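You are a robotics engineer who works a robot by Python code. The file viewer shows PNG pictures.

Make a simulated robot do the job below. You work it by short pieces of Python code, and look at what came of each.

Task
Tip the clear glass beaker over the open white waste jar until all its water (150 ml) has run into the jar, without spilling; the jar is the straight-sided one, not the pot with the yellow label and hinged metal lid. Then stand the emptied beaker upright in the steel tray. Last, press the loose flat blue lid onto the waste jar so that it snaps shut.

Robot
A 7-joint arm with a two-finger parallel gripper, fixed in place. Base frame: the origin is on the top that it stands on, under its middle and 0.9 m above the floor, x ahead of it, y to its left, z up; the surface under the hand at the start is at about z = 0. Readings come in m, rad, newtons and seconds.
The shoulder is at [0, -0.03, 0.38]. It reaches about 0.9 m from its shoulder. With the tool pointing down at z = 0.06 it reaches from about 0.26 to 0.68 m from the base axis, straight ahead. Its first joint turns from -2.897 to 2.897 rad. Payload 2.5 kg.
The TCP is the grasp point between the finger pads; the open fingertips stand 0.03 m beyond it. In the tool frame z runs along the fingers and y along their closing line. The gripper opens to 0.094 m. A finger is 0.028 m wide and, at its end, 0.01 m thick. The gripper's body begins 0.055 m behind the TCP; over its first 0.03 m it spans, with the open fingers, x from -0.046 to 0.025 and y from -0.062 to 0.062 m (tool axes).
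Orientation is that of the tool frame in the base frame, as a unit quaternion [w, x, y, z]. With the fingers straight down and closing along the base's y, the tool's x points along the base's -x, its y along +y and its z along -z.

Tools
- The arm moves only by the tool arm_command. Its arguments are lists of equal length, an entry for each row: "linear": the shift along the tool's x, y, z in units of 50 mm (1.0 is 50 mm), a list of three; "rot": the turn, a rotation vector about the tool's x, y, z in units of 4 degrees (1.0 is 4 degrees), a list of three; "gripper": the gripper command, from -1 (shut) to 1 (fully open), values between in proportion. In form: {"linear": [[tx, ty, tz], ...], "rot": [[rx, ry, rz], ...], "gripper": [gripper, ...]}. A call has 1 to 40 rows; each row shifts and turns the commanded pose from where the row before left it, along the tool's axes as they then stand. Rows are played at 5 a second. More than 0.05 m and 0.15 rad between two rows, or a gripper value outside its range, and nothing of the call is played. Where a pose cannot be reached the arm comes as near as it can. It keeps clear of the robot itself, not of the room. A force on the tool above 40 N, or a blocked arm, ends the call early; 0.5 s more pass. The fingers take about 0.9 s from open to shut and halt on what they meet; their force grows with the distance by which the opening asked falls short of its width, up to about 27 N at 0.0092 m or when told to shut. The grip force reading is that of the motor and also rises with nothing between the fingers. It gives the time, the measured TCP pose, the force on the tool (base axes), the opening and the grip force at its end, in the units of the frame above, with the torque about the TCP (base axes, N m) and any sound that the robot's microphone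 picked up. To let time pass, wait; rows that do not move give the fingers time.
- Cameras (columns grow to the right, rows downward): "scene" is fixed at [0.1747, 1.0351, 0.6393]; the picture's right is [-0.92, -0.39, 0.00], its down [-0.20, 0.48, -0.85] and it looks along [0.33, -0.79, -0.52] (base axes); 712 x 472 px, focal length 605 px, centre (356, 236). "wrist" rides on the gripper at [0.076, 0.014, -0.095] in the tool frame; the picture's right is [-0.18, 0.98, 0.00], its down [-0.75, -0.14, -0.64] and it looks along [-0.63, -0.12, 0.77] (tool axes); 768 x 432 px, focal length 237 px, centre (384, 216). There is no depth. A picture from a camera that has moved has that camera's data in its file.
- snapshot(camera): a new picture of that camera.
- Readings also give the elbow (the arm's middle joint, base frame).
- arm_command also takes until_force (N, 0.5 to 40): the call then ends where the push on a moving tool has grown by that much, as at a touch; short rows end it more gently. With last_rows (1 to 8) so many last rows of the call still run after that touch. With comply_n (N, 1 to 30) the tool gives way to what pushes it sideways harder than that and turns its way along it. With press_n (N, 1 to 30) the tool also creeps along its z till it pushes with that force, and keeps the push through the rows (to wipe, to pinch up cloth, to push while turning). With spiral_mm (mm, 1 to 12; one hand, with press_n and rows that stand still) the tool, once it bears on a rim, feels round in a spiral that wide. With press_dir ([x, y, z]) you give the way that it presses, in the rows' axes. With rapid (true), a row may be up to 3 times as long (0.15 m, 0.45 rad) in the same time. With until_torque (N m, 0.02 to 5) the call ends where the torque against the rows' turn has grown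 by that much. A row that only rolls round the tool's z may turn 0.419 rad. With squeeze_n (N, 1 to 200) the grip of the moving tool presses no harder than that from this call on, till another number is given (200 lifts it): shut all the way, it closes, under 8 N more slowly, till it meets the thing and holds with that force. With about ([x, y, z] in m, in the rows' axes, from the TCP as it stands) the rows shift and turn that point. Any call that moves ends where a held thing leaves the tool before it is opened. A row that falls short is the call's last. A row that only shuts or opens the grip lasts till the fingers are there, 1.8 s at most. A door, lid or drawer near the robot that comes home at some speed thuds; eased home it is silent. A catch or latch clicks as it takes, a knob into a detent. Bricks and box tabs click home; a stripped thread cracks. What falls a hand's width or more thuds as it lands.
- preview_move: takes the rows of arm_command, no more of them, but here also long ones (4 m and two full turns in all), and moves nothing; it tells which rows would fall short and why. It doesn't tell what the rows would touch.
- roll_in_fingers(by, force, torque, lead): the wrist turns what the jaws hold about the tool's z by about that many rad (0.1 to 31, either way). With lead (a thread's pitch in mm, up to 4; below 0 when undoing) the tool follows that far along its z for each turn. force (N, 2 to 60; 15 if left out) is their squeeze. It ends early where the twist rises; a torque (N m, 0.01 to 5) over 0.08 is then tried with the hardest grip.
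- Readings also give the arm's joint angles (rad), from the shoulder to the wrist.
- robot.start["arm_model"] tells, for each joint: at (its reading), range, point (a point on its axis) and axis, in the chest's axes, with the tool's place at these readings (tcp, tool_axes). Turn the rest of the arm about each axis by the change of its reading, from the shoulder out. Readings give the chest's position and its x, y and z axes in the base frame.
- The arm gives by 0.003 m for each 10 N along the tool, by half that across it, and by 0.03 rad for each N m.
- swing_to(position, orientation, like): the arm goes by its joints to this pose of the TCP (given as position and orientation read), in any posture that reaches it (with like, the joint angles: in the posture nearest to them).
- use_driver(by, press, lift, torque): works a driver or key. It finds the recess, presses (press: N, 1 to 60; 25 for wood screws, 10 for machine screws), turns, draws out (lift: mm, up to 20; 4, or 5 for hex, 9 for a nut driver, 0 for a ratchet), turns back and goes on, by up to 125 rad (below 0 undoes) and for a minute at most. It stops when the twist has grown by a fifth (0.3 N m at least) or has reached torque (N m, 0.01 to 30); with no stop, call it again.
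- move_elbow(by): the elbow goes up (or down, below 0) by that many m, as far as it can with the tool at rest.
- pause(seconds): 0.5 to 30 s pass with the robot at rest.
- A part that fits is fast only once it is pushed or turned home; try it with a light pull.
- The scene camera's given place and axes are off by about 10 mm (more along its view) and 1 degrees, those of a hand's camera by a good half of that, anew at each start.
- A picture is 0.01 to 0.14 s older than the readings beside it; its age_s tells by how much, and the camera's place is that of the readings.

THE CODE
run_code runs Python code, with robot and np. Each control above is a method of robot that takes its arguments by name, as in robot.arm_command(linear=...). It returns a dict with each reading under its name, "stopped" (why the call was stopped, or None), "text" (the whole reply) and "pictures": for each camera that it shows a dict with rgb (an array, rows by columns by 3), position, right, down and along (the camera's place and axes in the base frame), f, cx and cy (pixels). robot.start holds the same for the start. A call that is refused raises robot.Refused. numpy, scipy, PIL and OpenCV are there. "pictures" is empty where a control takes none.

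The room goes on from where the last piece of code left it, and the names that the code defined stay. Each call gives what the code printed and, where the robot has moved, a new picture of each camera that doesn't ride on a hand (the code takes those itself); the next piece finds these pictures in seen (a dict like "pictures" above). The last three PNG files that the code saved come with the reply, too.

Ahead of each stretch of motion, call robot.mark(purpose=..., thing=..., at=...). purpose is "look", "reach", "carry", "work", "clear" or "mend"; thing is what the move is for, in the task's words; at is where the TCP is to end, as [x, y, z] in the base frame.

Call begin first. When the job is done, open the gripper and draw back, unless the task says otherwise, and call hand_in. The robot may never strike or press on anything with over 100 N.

Request:
begin()

```text
The code runs in /workdir/runs/start0.
clock: 0.0
position: [0.2654, 0.018, 0.2903]
orientation: [0.001, 0.0, 1.0, 0.0]
ft_force: [0.0, 0.5, 0.5]
ft_torque: [-0.03, 0.02, 0.02]
width: 0.0942
finger_force: 0.0
joint angles: [-0.169, 0.052, 0.012, 2.496, -0.002, 0.593, 0.182]
elbow: [0.055, -0.0212, 0.7442]
chest position: [-0.0003, -0.0008, 0.3811]
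chest axes: [[1.0, 0.0, 0.0], [0.0, 1.0, 0.0], [0.0, 0.0, 1.0]]
at 0 s; pictures: scene
```

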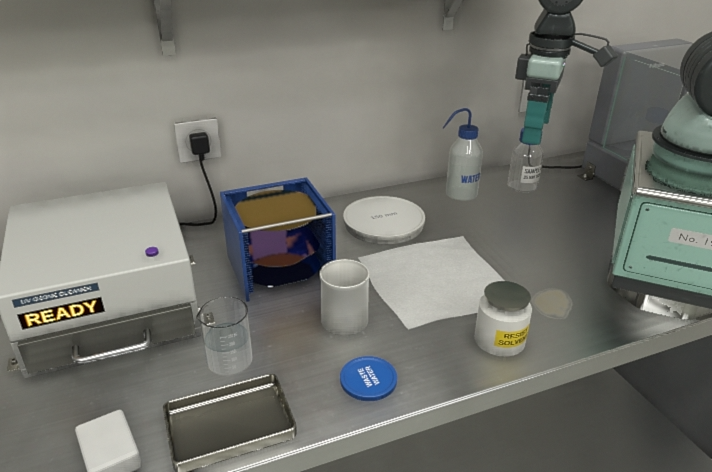

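```python
from PIL import Image
import cv2
print(robot.start.keys())
print(robot.start['arm_model'])
s=robot.snapshot(camera='scene'); w=robot.snapshot(camera='wrist')
print(s['text']); print(w['text'])
S=s['pictures']['scene']; W=w['pictures']['wrist']
print({k:v for k,v in S.items() if k!='rgb'})
print({k:v for k,v in W.items() if k!='rgb'})
def crop(P,box,sc,name):
    im=Image.fromarray(P['rgb']).crop(box); im=im.resize((int(im.width*sc),int(im.height*sc)),Image.BICUBIC); im.save(name)
crop(S,(0,0,712,472),2,'a.png'); crop(S,(140,240,440,472),5,'b.png'); crop(W,(0,0,768,432),2,'c.png')
```

```text
dict_keys(['stopped', 'text', 'clock', 'position', 'orientation', 'ft_force', 'ft_torque', 'width', 'finger_force', 'joint angles', 'elbow', 'chest position', 'chest axes', 'pictures', 'arm_model'])
{'at': [-0.16842, 0.05236, 0.01274, 2.49495, -0.00122, 0.59411, 0.18204], 'range': [[-2.86234, 2.86234], [-1.46608, 2.05949], [-2.56563, 2.56563], [0.03491, 2.56563], [-2.86234, 2.86234], [-2.00713, 2.00713], [-3.00197, 3.00197]], 'point': [[0.0, -0.03, -0.11], [0.0, -0.03, 0.0], [0.0057, -0.029, 0.1096], [0.0555, -0.0201, 0.3633], [0.143, -0.004, 0.2981], [0.2644, 0.0184, 0.1154], [0.2644, 0.0184, 0.0454]], 'axis': [[0.0, 0.0, -1.0], [-0.1677, 0.9858, 0.0], [0.0516, 0.0088, 0.9986], [-0.1802, 0.9836, 0.0007], [0.5506, 0.1014, -0.8286], [-0.1812, 0.9835, 0.0], [0.0001, 0.0, -1.0]], 'slides': [False, False, False, False, False, False, False], 'tcp': [0.2644, 0.0183, -0.0896], 'tool_axes': [[-1.0, -0.0001, -0.0001], [-0.0001, 1.0, 0.0], [0.0001, 0.0, -1.0]]}
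taken
taken
{'position': array([0.1747, 1.0351, 0.6393]), 'right': array([-0.9228, -0.3852,  0.    ]), 'down': array([-0.2007,  0.4808, -0.8536]), 'along': array([ 0.3288, -0.7877, -0.521 ]), 'f': 605.3, 'cx': 356.0, 'cy': 236.0, 'age_s': 0.046}
{'position': array([0.19 , 0.033, 0.385]), 'right': array([1.849e-01, 9.827e-01, 9.000e-04]), 'down': array([ 0.7546, -0.1426,  0.6406]), 'along': array([ 0.6296, -0.1178, -0.7679]), 'f': 237.1, 'cx': 384.0, 'cy': 216.0, 'age_s': 0.024}
at 0 s; pictures: a.png, b.png, c.png
```

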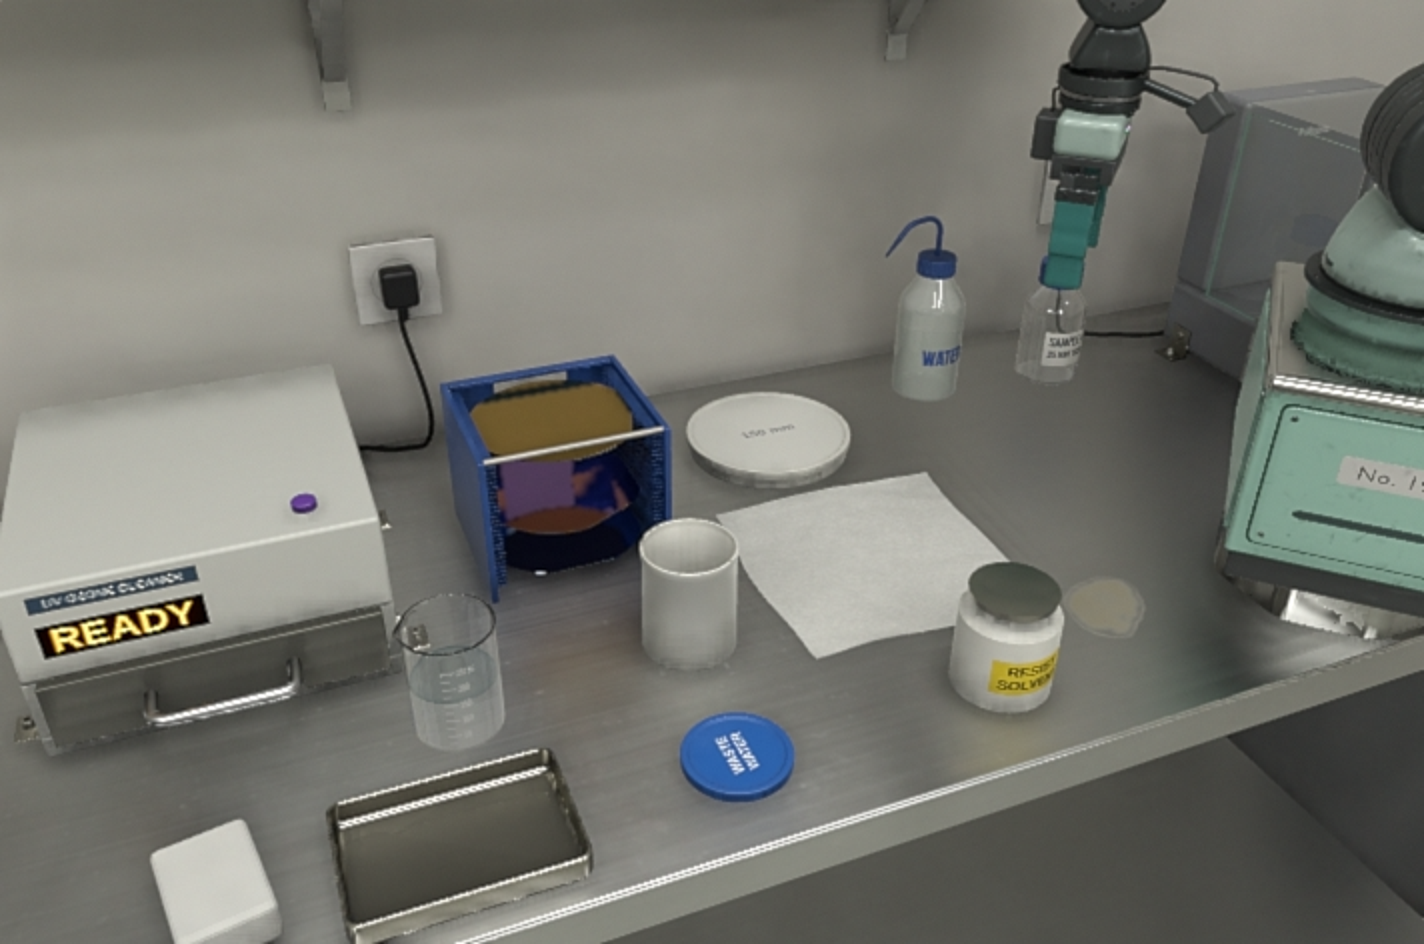

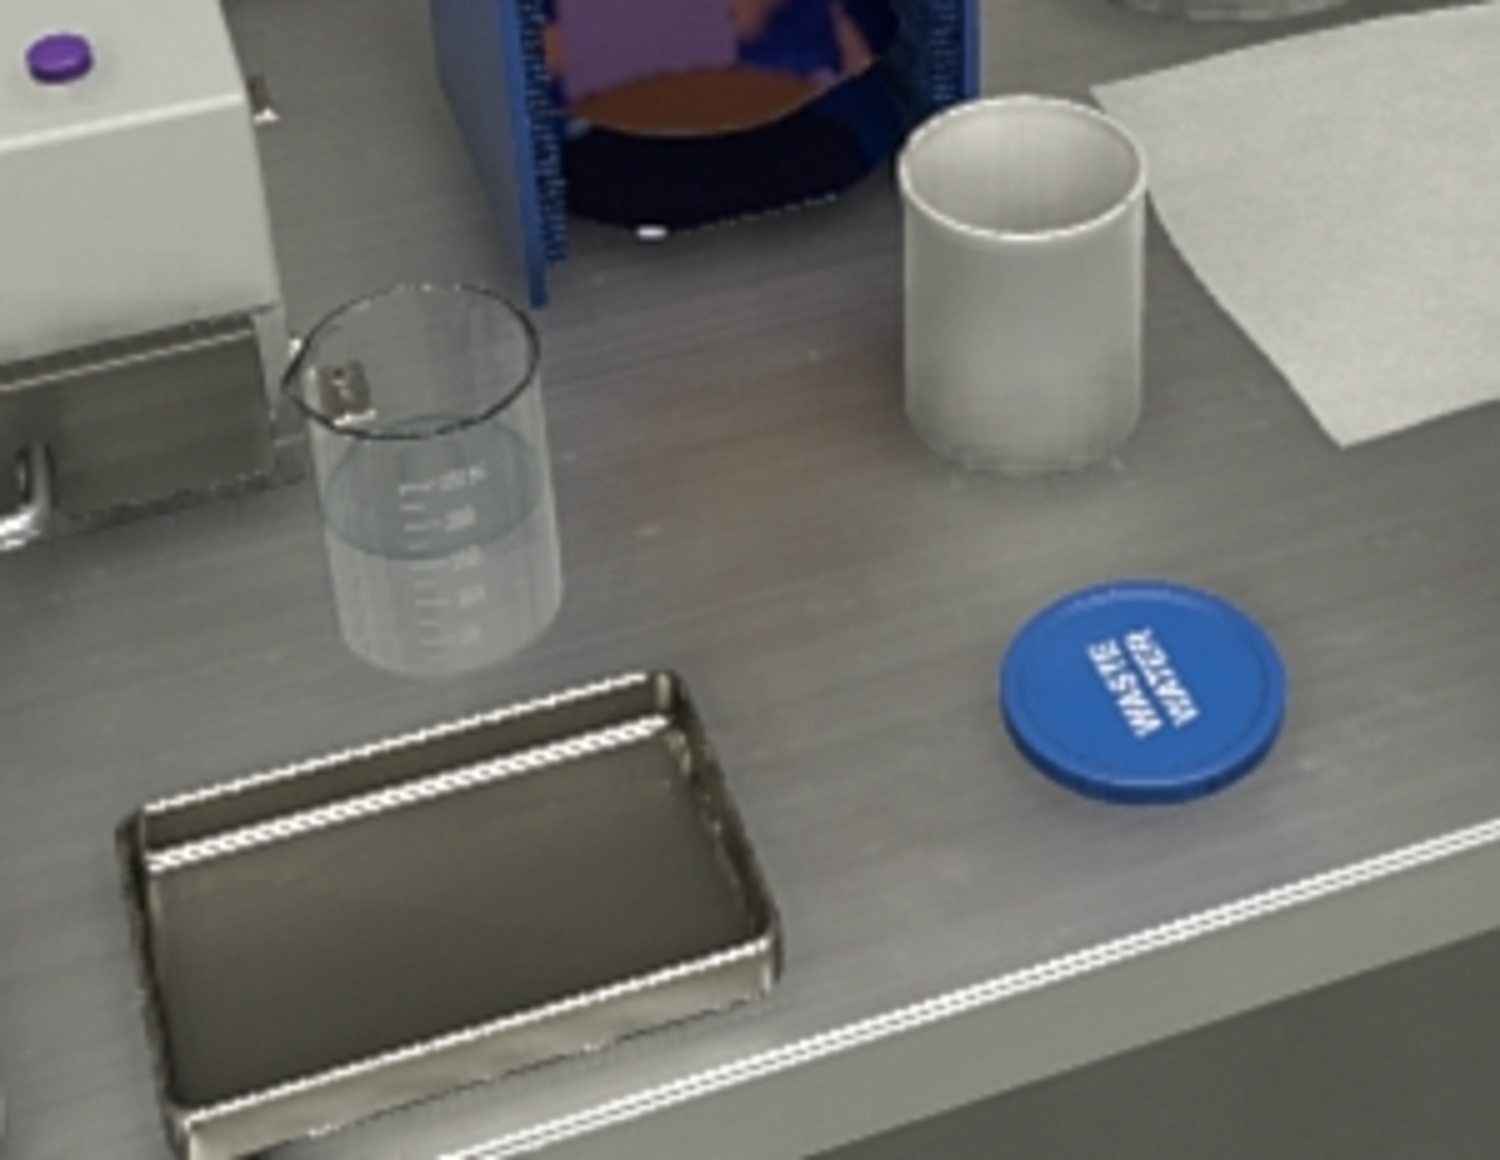

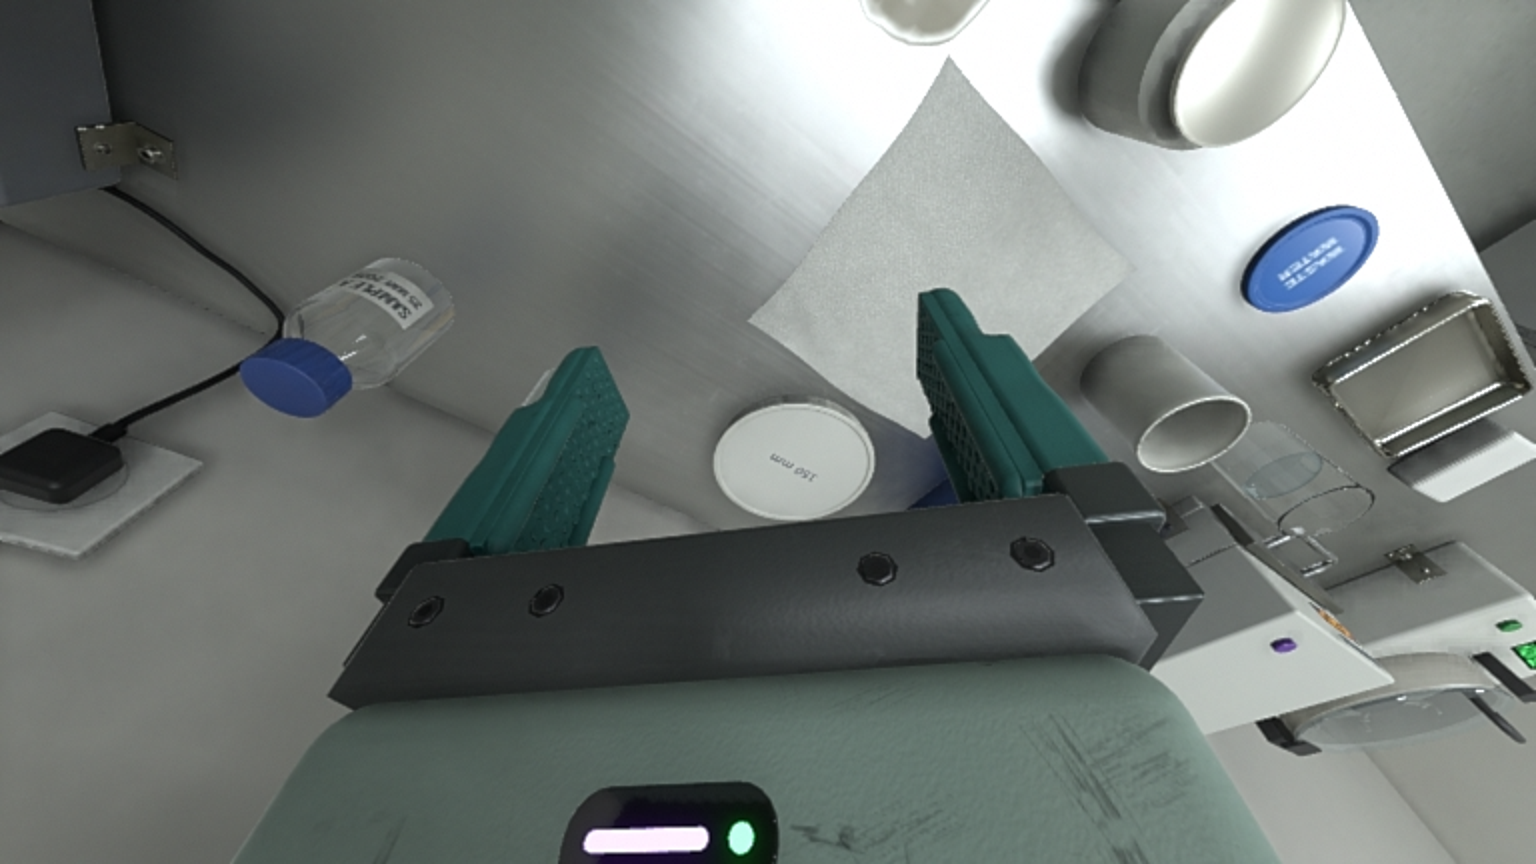

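```python
def ray(P,u,v):
    d=P['along']+P['right']*(u-P['cx'])/P['f']+P['down']*(v-P['cy'])/P['f']
    return d/np.linalg.norm(d)
def onz(P,u,v,z=0):
    d=ray(P,u,v); return P['position']+d*(z-P['position'][2])/d[2]
def proj(P,X):
    X=np.asarray(X,float)-P['position']; z=X@P['along']
    return np.stack([P['cx']+P['f']*(X@P['right'])/z,P['cy']+P['f']*(X@P['down'])/z],-1)
def tri(obs):
    A=np.zeros((3,3));b=np.zeros(3)
    for P,u,v in obs:
        d=ray(P,u,v);M=np.eye(3)-np.outer(d,d);A+=M;b+=M@P['position']
    X=np.linalg.solve(A,b)
    return X,[np.round(proj(P,X)-[u,v],1) for P,u,v in obs]
np.set_printoptions(precision=4,suppress=True)
print('lid',onz(S,368.5,376.5,0.01),onz(W,656,130,0.01),tri([(S,368.5,376.5),(W,656,130)]))
print('jar top',tri([(S,344.5,273.5),(W,596.5,217)]))
print('beaker top',tri([(S,223.5,312),(W,663,256)]))
print('cloth',tri([(S,408.8,329),(W,567,134)]),tri([(S,463.5,236.5),(W,374,160)]))
print('dish',tri([(S,384,215.5),(W,397,230)]))
for n,(u,v) in dict(jar=(344.5,320),beaker=(230,360),t1=(273,385),t2=(295,438),t3=(177,471),t4=(168,414),cas=(248,301),uv1=(200,336),uv2=(25,375),e1=(228,472),e2=(712,320),wall=(340,198),wall2=(560,156),pot=(502,338)).items(): print(n,onz(S,u,v))
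crop(W,(520,80,768,320),5,'c.png'); crop(S,(180,280,280,390),10,'a.png'); crop(S,(300,245,420,410),8,'b.png')
```

```text
lid [0.405  0.4365 0.01  ] [0.4032 0.4313 0.01  ] (array([0.4053, 0.4343, 0.0074]), [array([0.3, 0.3]), array([-0.1,  0.4])])
jar top (array([0.4923, 0.3222, 0.0947]), [array([-0.3, -0.3]), array([-0. , -0.4])])
beaker top (array([0.6147, 0.4768, 0.0956]), [array([-0.7, -1.1]), array([-0.1, -1.1])])
cloth (array([ 0.3886,  0.3017, -0.0003]), [array([-0.3, -0.2]), array([ 0. , -0.4])]) (array([ 0.3778, -0.0202, -0.0041]), [array([0., 0.]), array([-0.,  0.])])
dish (array([ 0.5429, -0.0046,  0.0139]), [array([1.1, 1.4]), array([-0. ,  1.7])])
jar [0.4931 0.3216 0.    ]
beaker [0.6155 0.4756 0.    ]
t1 [0.5297 0.496  0.    ]
t2 [0.4562 0.5683 0.    ]
t3 [0.5675 0.6698 0.    ]
t4 [0.6354 0.599  0.    ]
cas [0.6671 0.3387 0.    ]
uv1 [0.6899 0.447  0.    ]
uv2 [0.8767 0.619  0.    ]
e1 [0.5084 0.6467 0.    ]
e2 [-0.067   0.0878  0.    ]
wall [ 0.675  -0.0696  0.    ]
wall2 [ 0.2441 -0.5015  0.    ]
pot [0.2443 0.2662 0.    ]
at 0 s; pictures: c.png, a.png, b.png
```

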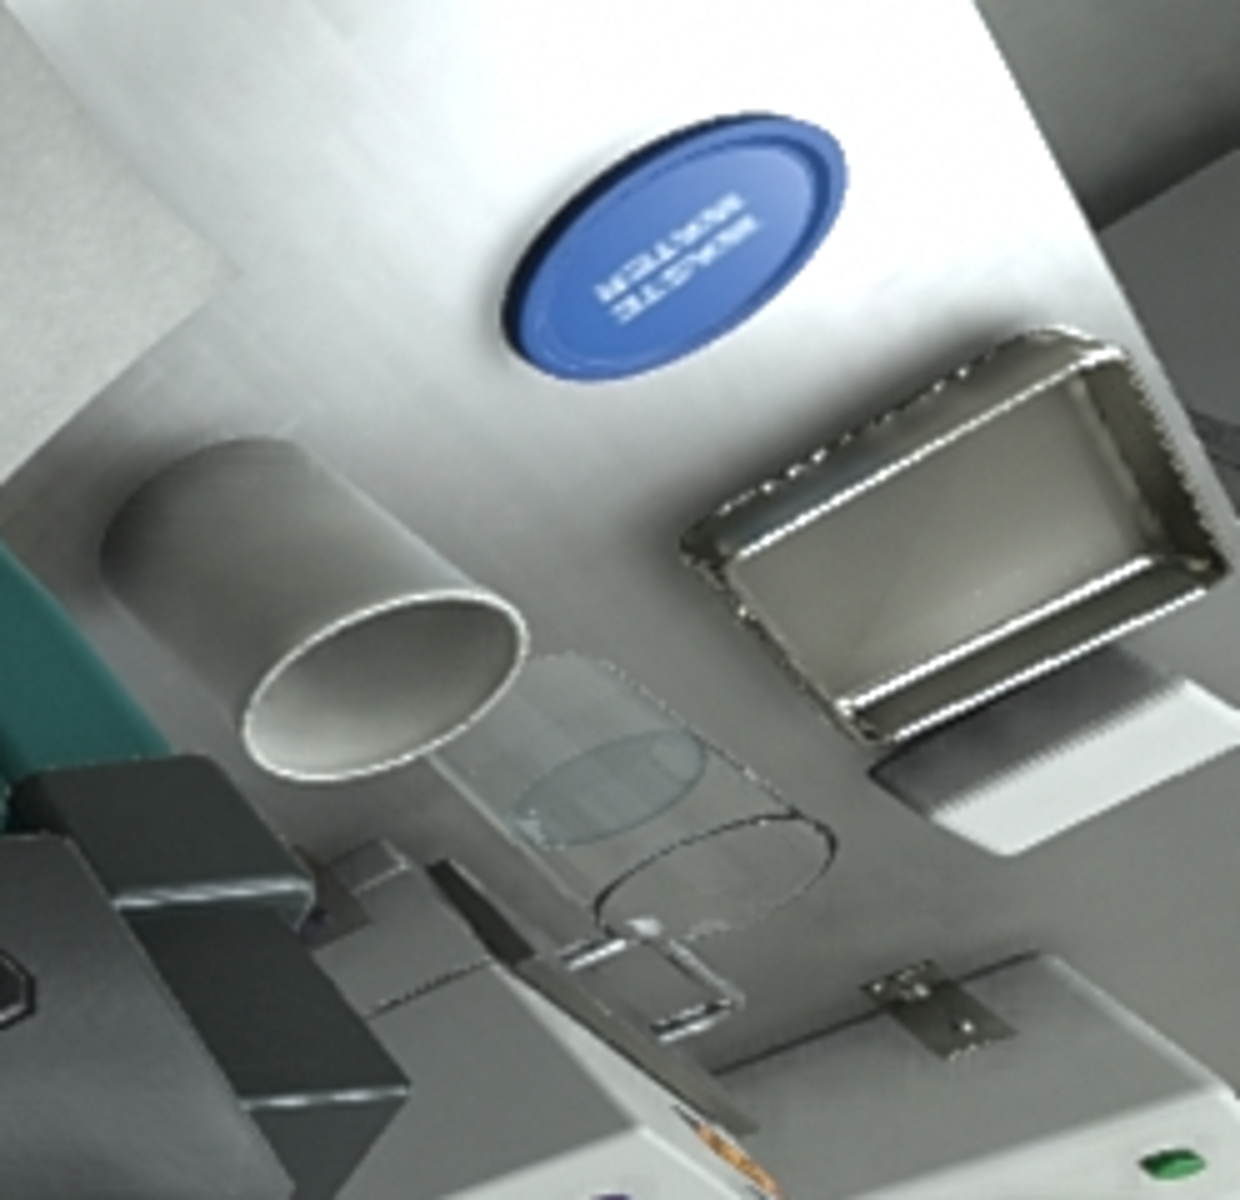

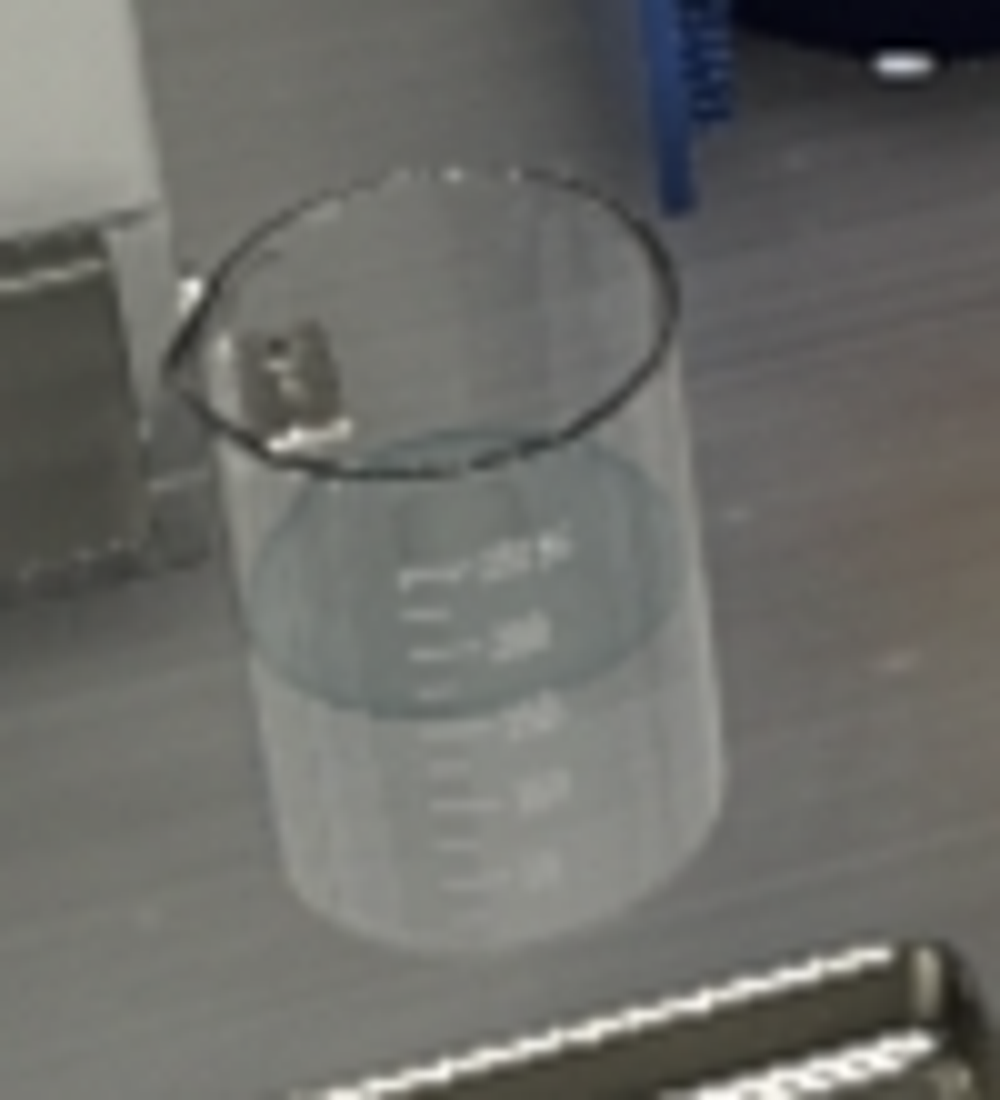

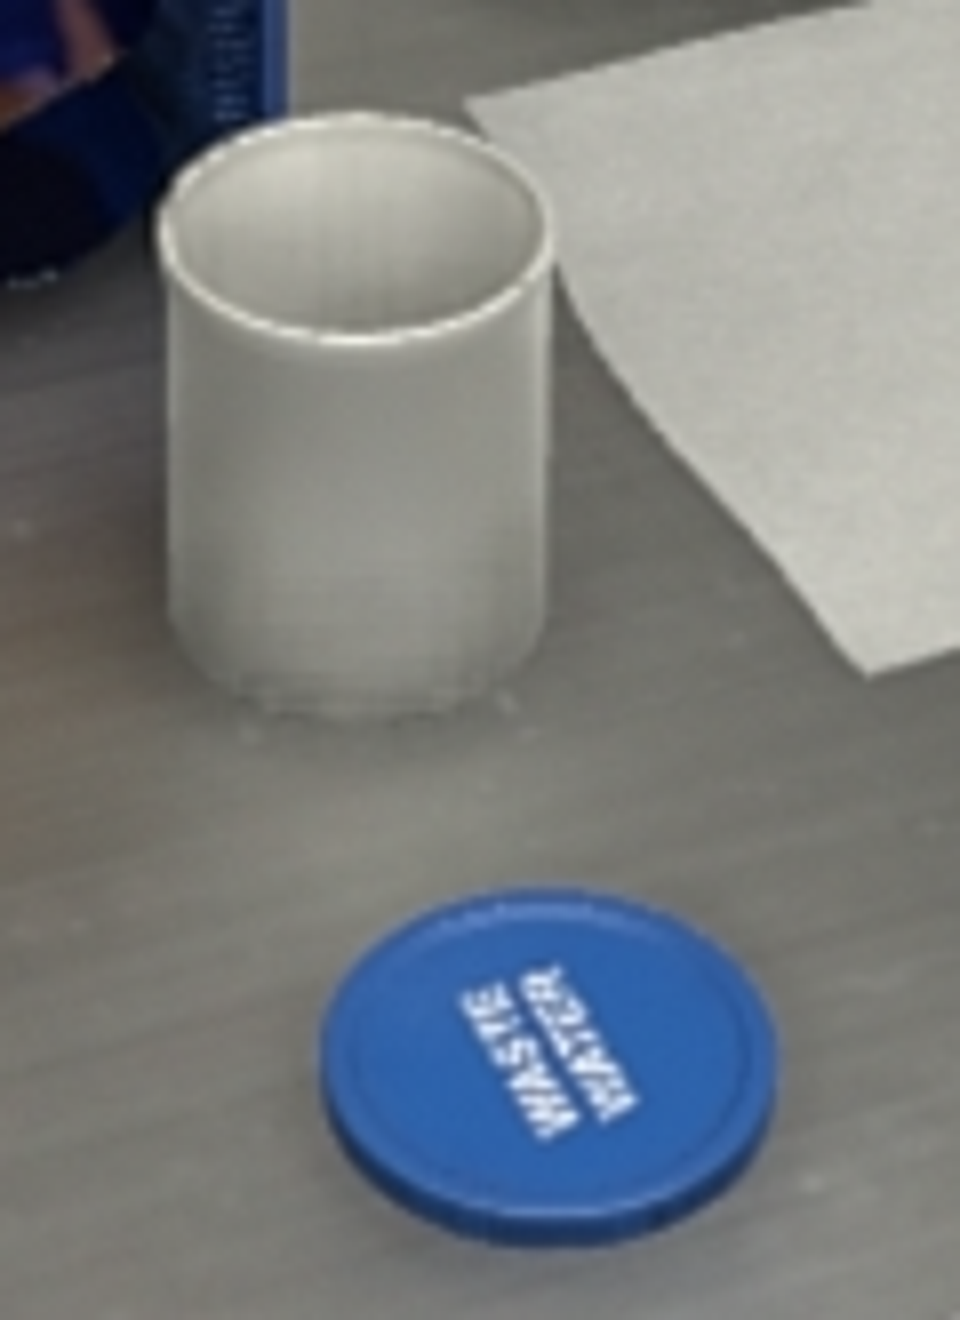

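```python
from scipy.optimize import least_squares
from scipy.spatial.transform import Rotation as Rot, Slerp
from PIL import ImageDraw
def circ(c,r,n=360):
    t=np.linspace(0,2*np.pi,n); return np.stack([c[0]+r*np.cos(t),c[1]+r*np.sin(t),np.full(n,c[2])],1)
def cpts(pts,box,sc): return np.array(pts,float)/sc+np.array(box[:2])
def cres(P,c,r,pts):
    # signed px distance of pts from the projected circle
    out=[]
    for u,v in pts:
        X=onz(P,u,v,c[2]); g=np.hypot(*(X[:2]-c[:2]))-r
        gu=np.hypot(*(onz(P,u+.1,v,c[2])[:2]-c[:2]))-r-g; gv=np.hypot(*(onz(P,u,v+.1,c[2])[:2]-c[:2]))-r-g
        out.append(g/(np.hypot(gu,gv)/.1))
    return np.array(out)
def fitc(obs,x0):
    f=lambda x:np.concatenate([cres(P,x[:3],x[3],p) for P,p in obs])
    r=least_squares(f,x0,x_scale=.01); return r.x,np.std(r.fun)
bS=cpts([(455,173),(560,180),(640,225),(675,295),(650,365),(580,428),(470,468),(380,475),(280,457),(250,250),(320,203)],(180,280),10)
bW=cpts([(597,912),(620,875),(680,838),(770,815),(820,825),(834,852),(810,890),(750,925)],(520,80),5)
print('beaker',fitc([(S,bS),(W,bW)],[.615,.476,.095,.035]))
jS=cpts([(157,232),(190,170),(260,127),(355,111),(450,125),(520,165),(555,228),(520,295),(440,337),(355,348),(260,335),(190,293)],(300,245),8)
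jW=cpts([(241,735),(270,675),(350,615),(450,589),(510,603),(529,640),(500,695),(420,755),(320,782),(262,768)],(520,80),5)
print('jar',fitc([(S,jS),(W,jW)],[.492,.322,.095,.038]))
lS=cpts([(319,1050),(360,960),(450,900),(545,885),(650,903),(740,965),(778,1050),(740,1145),(650,1203),(550,1218),(440,1195),(355,1135)],(300,245),8)
lW=cpts([(520,320),(560,235),(650,160),(765,115),(830,135),(848,180),(800,270),(700,350),(590,381),(540,365)],(520,80),5)
print('lid',fitc([(S,lS),(W,lW)],[.405,.434,.009,.042]))
sp=onz(S,196.6,317.5,0.095); print('spout',sp)
# tray rim corners
for a,b in [((670,670),(680,540)),((778,935),(1060,325)),((120,820),(870,745))]:
    a=cpts(a,(140,240),5); b=cpts(b,(520,80),5); print('tray',tri([(S,*a),(W,*b)]),onz(S,*a,.022))
# finger pads in the tool frame
Rt=Rot.from_quat(np.roll(robot.start['orientation'],-1)).as_matrix(); pt=np.array(robot.start['position'])
Wt=dict(W); Wt['position']=Rt.T@(W['position']-pt)
for k in('right','down','along'): Wt[k]=Rt.T@W[k]
print({k:v for k,v in Wt.items() if k!='rgb'})
crop(W,(190,130,590,300),4,'c.png'); crop(S,(490,0,640,160),7,'a.png')
print(proj(S,W['position']),proj(S,pt),proj(S,pt+[0,.052,-.03]),proj(S,pt+[0,-.052,-.03]))
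```

```text
beaker (array([0.6149, 0.478 , 0.0955, 0.0349]), np.float64(1.2140088412084138))
jar (array([0.4933, 0.322 , 0.0952, 0.0396]), np.float64(0.7784699161748397))
lid (array([0.4063, 0.4332, 0.0085, 0.0418]), np.float64(0.3590363910393115))
spout [0.641  0.5031 0.095 ]
tray (array([0.5279, 0.4891, 0.0124]), [array([1.8, 1.9]), array([-0.2,  2. ])]) [0.5267 0.4952 0.022 ]
tray (array([0.4545, 0.5637, 0.0141]), [array([1.6, 1.4]), array([-0.4,  1.7])]) [0.454  0.5684 0.022 ]
tray (array([0.6363, 0.6022, 0.0246]), [array([-1. , -1.3]), array([-0. , -1.1])]) [0.6355 0.6017 0.022 ]
{'position': array([ 0.0752,  0.015 , -0.0949]), 'right': array([-0.1849,  0.9827, -0.0005]), 'down': array([-0.7559, -0.1426, -0.6391]), 'along': array([-0.6281, -0.1178,  0.7692]), 'f': 237.1, 'cx': 384.0, 'cy': 216.0, 'age_s': 0.024}
[598.8645  61.1055] [540.1256 110.9032] [532.5707 138.7164] [541.7196 117.8662]
at 0 s; pictures: c.png, a.png
```

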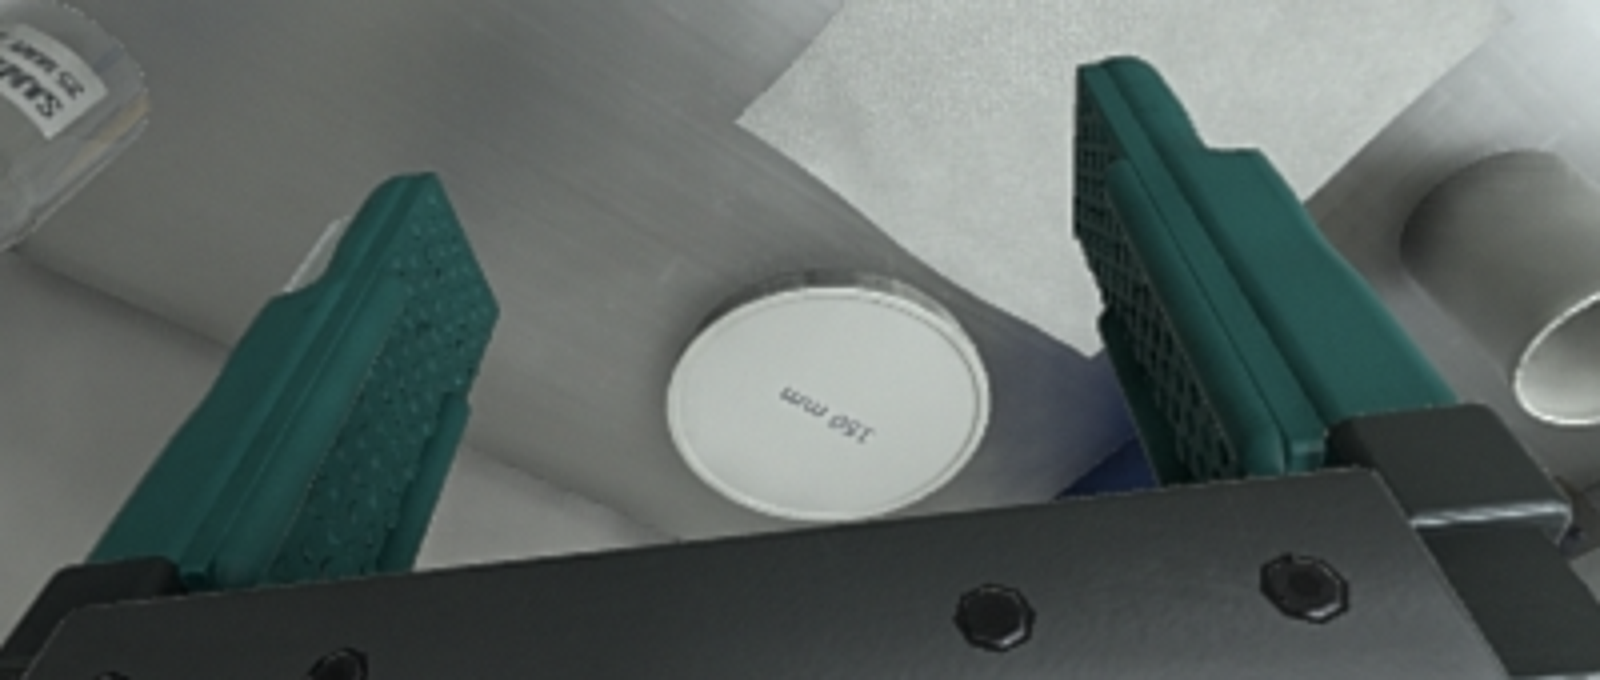

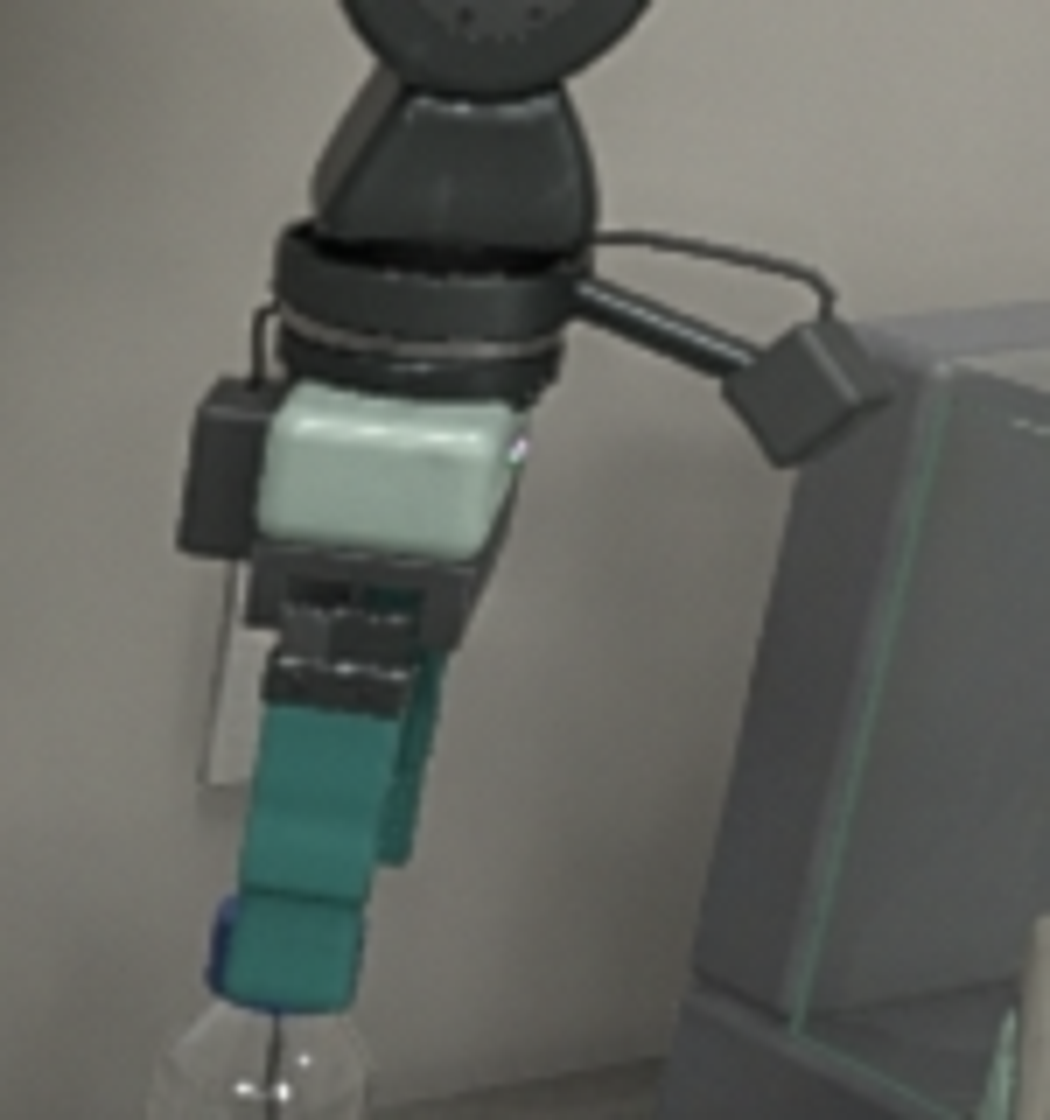

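```python
def onplane(P,u,v,n,d):
    r=ray(P,u,v); n=np.array(n,float); return P['position']+r*(d-n@P['position'])/(n@r)
for nm,p,y in [('L tip near',(433,173),-.0471),('L tip far',(499,310),-.0471),('R tip near',(1078,67),.0471),('R tip far',(1075,235),.0471),('L rail far',(468,403),-.0471),('R rail near',(1112,165),.0471),('R rail far',(1100,320),.0471)]:
    print(nm,onplane(Wt,*cpts(p,(190,130),4),[0,1,0],y))
ang=np.radians(44); UV=np.array([[np.cos(ang),np.sin(ang),0],[-np.sin(ang),np.cos(ang),0],[0,0,1]])
def fit1(P,pts,z,x0):
    r=least_squares(lambda x:cres(P,np.array([x[0],x[1],z]),x[2],pts),x0,x_scale=.01); return r.x,np.std(r.fun)
c,_=fit1(S,bS,.095,[.615,.476,.035]); print(c,_,np.degrees(np.arctan2(*(sp[:2]-c[:2])[::-1])),np.linalg.norm(sp[:2]-c[:2]))
print(fit1(S,jS,.095,[.49,.32,.035]),fit1(W,jW,.095,[.49,.32,.035]),fit1(W,bW,.095,[.615,.476,.035]))
def height(P,foot,top):
    F=onz(P,*foot); r=least_squares(lambda h:proj(P,F+[0,0,h[0]])-top,[.1]); return F,r.x[0],r.fun
F,h,e=height(S,(248,301),(242,232)); print('cassette',UV@F,h,e)
for p in [(242,232),(334,214),(306,179),(221,192)]: print(UV@onz(S,*p,h))
F,h,e=height(S,(200,334),(189,259)); print('uv',UV@F,h,e)
for p in [(189,259),(166,183),(0,295)]: print(UV@onz(S,*p,h))
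print('handle',UV@onz(S,148,346,.03),UV@onz(S,75,361,.03))
F,h,e=height(S,(502,338),(507,294)); print('pot',UV@F,h,e)
for p in [(670,670),(778,935),(175,1125),(120,820)]: print('tray',UV@onz(S,*cpts(p,(140,240),5),.02))
print('box',UV@onz(S,121,411,.05),UV@onz(S,139,455,.05))
print('beaker',UV@[.615,.478,0],'jar',UV@[.4933,.322,0],'lid',UV@[.4063,.4332,0])
# wall and shelf brackets
print('wall',UV@onz(S,340,198),UV@onz(S,560,156))
for p in [(168,54),(448,29),(165,0),(456,0)]: print('bracket',UV@onplane(S,*p,UV[1],-.52))

AM=robot.start['arm_model']; q0=np.array(AM['at']); RNG=np.array(AM['range']); CH=np.array(robot.start['chest position'])
PT=np.array(AM['point'])+CH; AX=np.array(AM['axis']); AX/=np.linalg.norm(AX,axis=1)[:,None]; T0=np.array(AM['tcp'])+CH; R0=np.array(AM['tool_axes']).T
def fk(q,full=False):
    R=np.eye(3);t=np.zeros(3);ps=[];ax=[]
    for i in range(7):
        ps.append(R@PT[i]+t);ax.append(R@AX[i])
        Ri=cv2.Rodrigues(AX[i]*(q[i]-q0[i]))[0]
        t=t+R@(PT[i]-Ri@PT[i]);R=R@Ri
    p=R@T0+t
    if full: return p,R@R0,np.array(ps),np.array(ax)
    return p,R@R0
def ik(p,R,q,it=60,nullk=0.02):
    q=np.array(q,float); mid=RNG.mean(1); hw=(RNG[:,1]-RNG[:,0])/2
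    for k in range(it):
        pp,RR,ps,ax=fk(q,True)
        e=np.r_[p-pp,.3*Rot.from_matrix(R@RR.T).as_rotvec()]
        if np.linalg.norm(e)<1e-5 and k>2: break
        J=np.vstack([np.cross(ax,pp-ps).T,.3*ax.T])
        Ji=J.T@np.linalg.inv(J@J.T+1e-4*np.eye(6))
        dq=Ji@e
        if k<3: dq+=(np.eye(7)-Ji@J)@(-nullk*((q-mid)/hw)**5)
        dq*=min(1,.2/np.abs(dq).max()); q=np.clip(q+dq,RNG[:,0],RNG[:,1])
    return q,np.linalg.norm(e)
print('max shoulder-wrist',[ (a,round(np.linalg.norm(fk(np.r_[q0[:3],a,q0[4:]],True)[2][5]-PT[1]),4)) for a in (0.035,.2,.4,.6,.8)])
```

```text
L tip near [ 0.0162 -0.0471  0.0279]
L tip far [-0.0098 -0.0471  0.0282]
R tip near [0.012  0.0471 0.0347]
R tip far [-0.0171  0.0471  0.0349]
L rail far [-0.0105 -0.0471  0.0068]
R rail near [0.0065 0.0471 0.0161]
R rail far [-0.0222  0.0471  0.0189]
[0.6131 0.4779 0.0344] 0.18512753764617315 42.16195662330895 0.037662278895426414
(array([0.4915, 0.3226, 0.0393]), np.float64(0.30668139934337135)) (array([0.4958, 0.3225, 0.0401]), np.float64(0.19645924268214307)) (array([0.6223, 0.4798, 0.0368]), np.float64(0.6916901347213026))
cassette [ 0.7152 -0.2197  0.    ] 0.13837505445186302 [-2.002   0.2333]
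[ 0.712  -0.2193  0.1384]
[ 0.5547 -0.2211  0.1384]
[ 0.5587 -0.3667  0.1384]
[ 0.7173 -0.3716  0.1384]
uv [ 0.806  -0.1626  0.    ] 0.14351788083281952 [-2.0144  0.3516]
[ 0.8031 -0.1624  0.1435]
[ 0.8059 -0.4341  0.1435]
[ 1.0544 -0.166   0.1435]
handle [ 0.8842 -0.1264  0.03  ] [ 0.9853 -0.1316  0.03  ]
pot [0.3607 0.0218 0.    ] 0.08633258967091202 [2.1548 0.3536]
tray [ 0.7225 -0.0117  0.02  ]
tray [0.721  0.0918 0.02  ]
tray [0.8738 0.0947 0.02  ]
tray [ 0.8753 -0.0107  0.02  ]
box [0.9259 0.0123 0.05  ] [0.9099 0.0907 0.05  ]
beaker [ 0.7744 -0.0834  0.    ] jar [ 0.5785 -0.111   0.    ] lid [0.5932 0.0294 0.    ]
wall [ 0.4372 -0.519   0.    ] [-0.1727 -0.5303  0.    ]
bracket [ 0.7597 -0.52    0.3526]
bracket [ 0.192  -0.52    0.3501]
bracket [ 0.7504 -0.52    0.4435]
bracket [ 0.1786 -0.52    0.4065]
max shoulder-wrist [(0.035, np.float64(0.6913)), (0.2, np.float64(0.6941)), (0.4, np.float64(0.6912)), (0.6, np.float64(0.6814)), (0.8, np.float64(0.6648))]
at 0 s; pictures: none, as the robot has not moved
```

```python
from scipy.interpolate import CubicSpline, PchipInterpolator, BSpline
D=np.radians
def B(u,v,z): return UV.T@np.array([u,v,z],float)
def Rz(a): return Rot.from_rotvec([0,0,a]).as_matrix()
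def Ry(a): return Rot.from_rotvec([0,a,0]).as_matrix()
def hand(yaw,pitch): # degrees; yaw relative to u
    return Rz(ang+D(yaw))@Ry(D(90+pitch))
def pose(r): return np.array(r['position']),Rot.from_quat(np.roll(r['orientation'],-1)).as_matrix()
def rows(p,R,path):
    L=[];Ro=[]
    for p2,R2 in path:
        L.append((R.T@(p2-p)/.05).tolist()); Ro.append((Rot.from_matrix(R.T@R2).as_rotvec()/D(4)).tolist()); p,R=p2,R2
    return L,Ro
def ease(n):
    t=np.arange(1,n+1)/n; return t*t*(3-2*t)
def bez(C,s):
    from math import comb
    C=np.array(C,float);n=len(C)-1
    return sum(comb(n,i)*(s**i*(1-s)**(n-i))[:,None]*C[i] for i in range(n+1))
def simulate(path,q,every=3):
    for i,(p,R) in enumerate(path):
        q2,e=ik(p,R,q); dq=np.abs(q2-q).max(); q=q2
        ps=fk(q,True)[2]
        if i%every==0 or i==len(path)-1 or e>1e-3: print(i,np.round(UV@p,3),np.round(q,2),'dq %.2f e %.4f'%(dq,e),'sw %.3f'%np.linalg.norm(ps[5]-ps[1]),'elb',np.round(UV@ps[3],2))
    return q
BK=np.array([.6149,.478,0]); JAR=np.array([.4933,.322,.095]); LID=np.array([.4063,.4332,.0085])
GY,GP=-13,35
hd=Rz(ang+D(GY))[:,0]
pg=BK-hd*.004+[0,0,.06]; Rg=hand(GY,GP)
ppre=pg-hd*.085+[0,0,.075]
p0,R0s=pose(robot.start)
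s=ease(22)
C=[np.r_[p0,-44,90],np.r_[B(.42,-.08,.29),-25,70],np.r_[ppre-hd*.1+[0,0,.085],GY,GP+5],np.r_[ppre,GY,GP]]
X=bez(C,s); reach=[(x[:3],hand(x[3],x[4])) for x in X]
q=simulate(reach+[(ppre+(pg-ppre)*t,Rg) for t in ease(6)],q0)
# beaker frame: x = spout
Rb=Rz(D(43)); Rrel=Rb.T@Rg; prel=Rb.T@(pg-BK); SP=np.array([.038,0,.095])
def held(spout,yaw,tilt):
    Rb=Rz(ang+D(yaw))@Ry(D(tilt)); return spout+Rb@(prel-SP),Rb@Rrel
PY=-105; pdv=Rz(ang+D(PY))[:,0]
sp0=BK+Rb@SP
C=[np.r_[sp0,-1,0],np.r_[sp0+[0,0,.12],-1,0],np.r_[B(.72,0,.24),-30,0],np.r_[JAR-pdv*.09+[0,0,.11],PY,5],np.r_[JAR-pdv*.015+[0,0,.05],PY,40]]
X=bez(C,ease(28)); print('carry')
q=simulate([held(x[:3],x[3],x[4]) for x in X],q)
print('pour')
q=simulate([held(JAR-pdv*.012+[0,0,.025],PY,t) for t in range(45,121,5)],q)
print('tray')
pT=B(.785,.041,.062)
print(ik(pT,hand(-5,GP),[-.8,1.4,0,.6,-1.5,.2,1.5]),np.linalg.norm(pT-hand(-5,GP)[:,2]*.205-PT[1]))
L,Ro=rows(p0,R0s,reach+[(pg,Rg)])
print(robot.preview_move(linear=L,rot=Ro,gripper=[1]*len(L)))
```

```text
0 [ 0.207 -0.17   0.29 ] [-0.18  0.06  0.02  2.49 -0.    0.58  0.19] dq 0.01 e 0.0000 sw 0.294 elb [ 0.03 -0.05  0.74]
3 [ 0.259 -0.149  0.289] [-0.28  0.11  0.09  2.44 -0.07  0.5   0.34] dq 0.07 e 0.0000 sw 0.310 elb [ 0.05 -0.06  0.74]
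6 [ 0.351 -0.115  0.279] [-0.51  0.24  0.07  2.32 -0.34  0.34  0.67] dq 0.13 e 0.0000 sw 0.345 elb [ 0.1  -0.05  0.73]
9 [ 0.456 -0.083  0.255] [-0.95  0.46 -0.28  2.16 -0.69  0.08  1.04] dq 0.17 e 0.0000 sw 0.392 elb [0.17 0.   0.69]
12 [ 0.553 -0.063  0.219] [-1.26  0.79 -0.64  1.97 -0.62 -0.23  1.12] dq 0.11 e 0.0000 sw 0.446 elb [0.24 0.09 0.62]
15 [ 0.627 -0.057  0.18 ] [-1.29  1.07 -0.74  1.75 -0.45 -0.39  1.11] dq 0.08 e 0.0000 sw 0.501 elb [0.28 0.12 0.53]
18 [ 0.672 -0.06   0.148] [-1.25  1.23 -0.76  1.56 -0.35 -0.41  1.11] dq 0.05 e 0.0000 sw 0.544 elb [0.3  0.12 0.48]
21 [ 0.688 -0.063  0.135] [-1.23  1.29 -0.76  1.48 -0.33 -0.4   1.12] dq 0.01 e 0.0000 sw 0.561 elb [0.31 0.11 0.46]
24 [ 0.729 -0.073  0.098] [-1.12  1.41 -0.71  1.21 -0.35 -0.29  1.14] dq 0.14 e 0.0000 sw 0.610 elb [0.33 0.08 0.41]
27 [ 0.77  -0.082  0.06 ] [-0.96  1.56 -0.59  0.84 -0.44 -0.12  1.14] dq 0.07 e 0.0000 sw 0.661 elb [0.34 0.03 0.35]
carry
0 [ 0.77  -0.082  0.062] [-0.96  1.55 -0.59  0.84 -0.44 -0.12  1.14] dq 0.01 e 0.0000 sw 0.660 elb [0.34 0.03 0.36]
3 [ 0.769 -0.081  0.085] [-0.98  1.49 -0.58  0.91 -0.45 -0.12  1.14] dq 0.03 e 0.0000 sw 0.652 elb [0.34 0.03 0.38]
6 [ 0.758 -0.07   0.122] [-1.06  1.4  -0.63  1.04 -0.4  -0.08  1.16] dq 0.05 e 0.0000 sw 0.636 elb [0.33 0.06 0.41]
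9 [ 0.732 -0.046  0.155] [-1.23  1.34 -0.75  1.16 -0.28  0.09  1.26] dq 0.08 e 0.0000 sw 0.619 elb [0.31 0.12 0.44]
12 [ 0.693 -0.016  0.175] [-1.36  1.34 -0.83  1.11 -0.15  0.5   1.43] dq 0.16 e 0.0000 sw 0.626 elb [0.29 0.16 0.44]
15 [0.655 0.005 0.178] [-1.32  1.41 -0.82  0.82 -0.03  1.07  1.62] dq 0.19 e 0.0000 sw 0.663 elb [0.3  0.14 0.42]
18 [0.626 0.004 0.17 ] [-1.13  1.51 -0.76  0.41  0.11  1.55  1.83] dq 0.14 e 0.0000 sw 0.691 elb [0.33 0.08 0.38]
21 [ 0.609 -0.015  0.158] [-1.04  1.47 -0.67  0.46  0.24  1.58  1.94] dq 0.10 e 0.0000 sw 0.689 elb [0.34 0.06 0.39]
24 [ 0.6   -0.035  0.149] [-1.01  1.36 -0.6   0.7   0.33  1.43  1.9 ] dq 0.06 e 0.0000 sw 0.674 elb [0.34 0.05 0.43]
27 [ 0.597 -0.044  0.145] [-0.99  1.32 -0.57  0.78  0.37  1.36  1.84] dq 0.01 e 0.0000 sw 0.667 elb [0.34 0.04 0.44]
pour
0 [ 0.597 -0.047  0.125] [-0.95  1.32 -0.53  0.82  0.41  1.29  1.79] dq 0.07 e 0.0000 sw 0.663 elb [0.34 0.03 0.44]
3 [ 0.596 -0.05   0.139] [-0.85  1.23 -0.4   0.94  0.53  1.23  1.61] dq 0.06 e 0.0000 sw 0.650 elb [ 0.33 -0.01  0.47]
6 [ 0.594 -0.057  0.151] [-0.71  1.18 -0.27  1.    0.66  1.22  1.44] dq 0.06 e 0.0000 sw 0.642 elb [ 0.33 -0.05  0.49]
9 [ 0.591 -0.066  0.162] [-0.57  1.19 -0.14  1.01  0.78  1.28  1.27] dq 0.05 e 0.0000 sw 0.641 elb [ 0.32 -0.1   0.48]
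12 [ 0.588 -0.077  0.17 ] [-0.43  1.25 -0.02  0.97  0.88  1.39  1.15] dq 0.04 e 0.0000 sw 0.646 elb [ 0.32 -0.14  0.46]
15 [ 0.585 -0.091  0.174] [-0.32  1.35  0.09  0.87  0.96  1.53  1.07] dq 0.05 e 0.0000 sw 0.657 elb [ 0.31 -0.18  0.42]
tray
(array([-0.9387,  1.5539, -0.1502,  0.6889, -1.7803,  0.1218,  2.0529]), np.float64(6.508610059387978e-06)) 0.6748062578281914
{'stopped': None, 'text': 'every row is in reach', 'every row is in reach': '', 'pictures': {}}
at 0 s; pictures: scene
```

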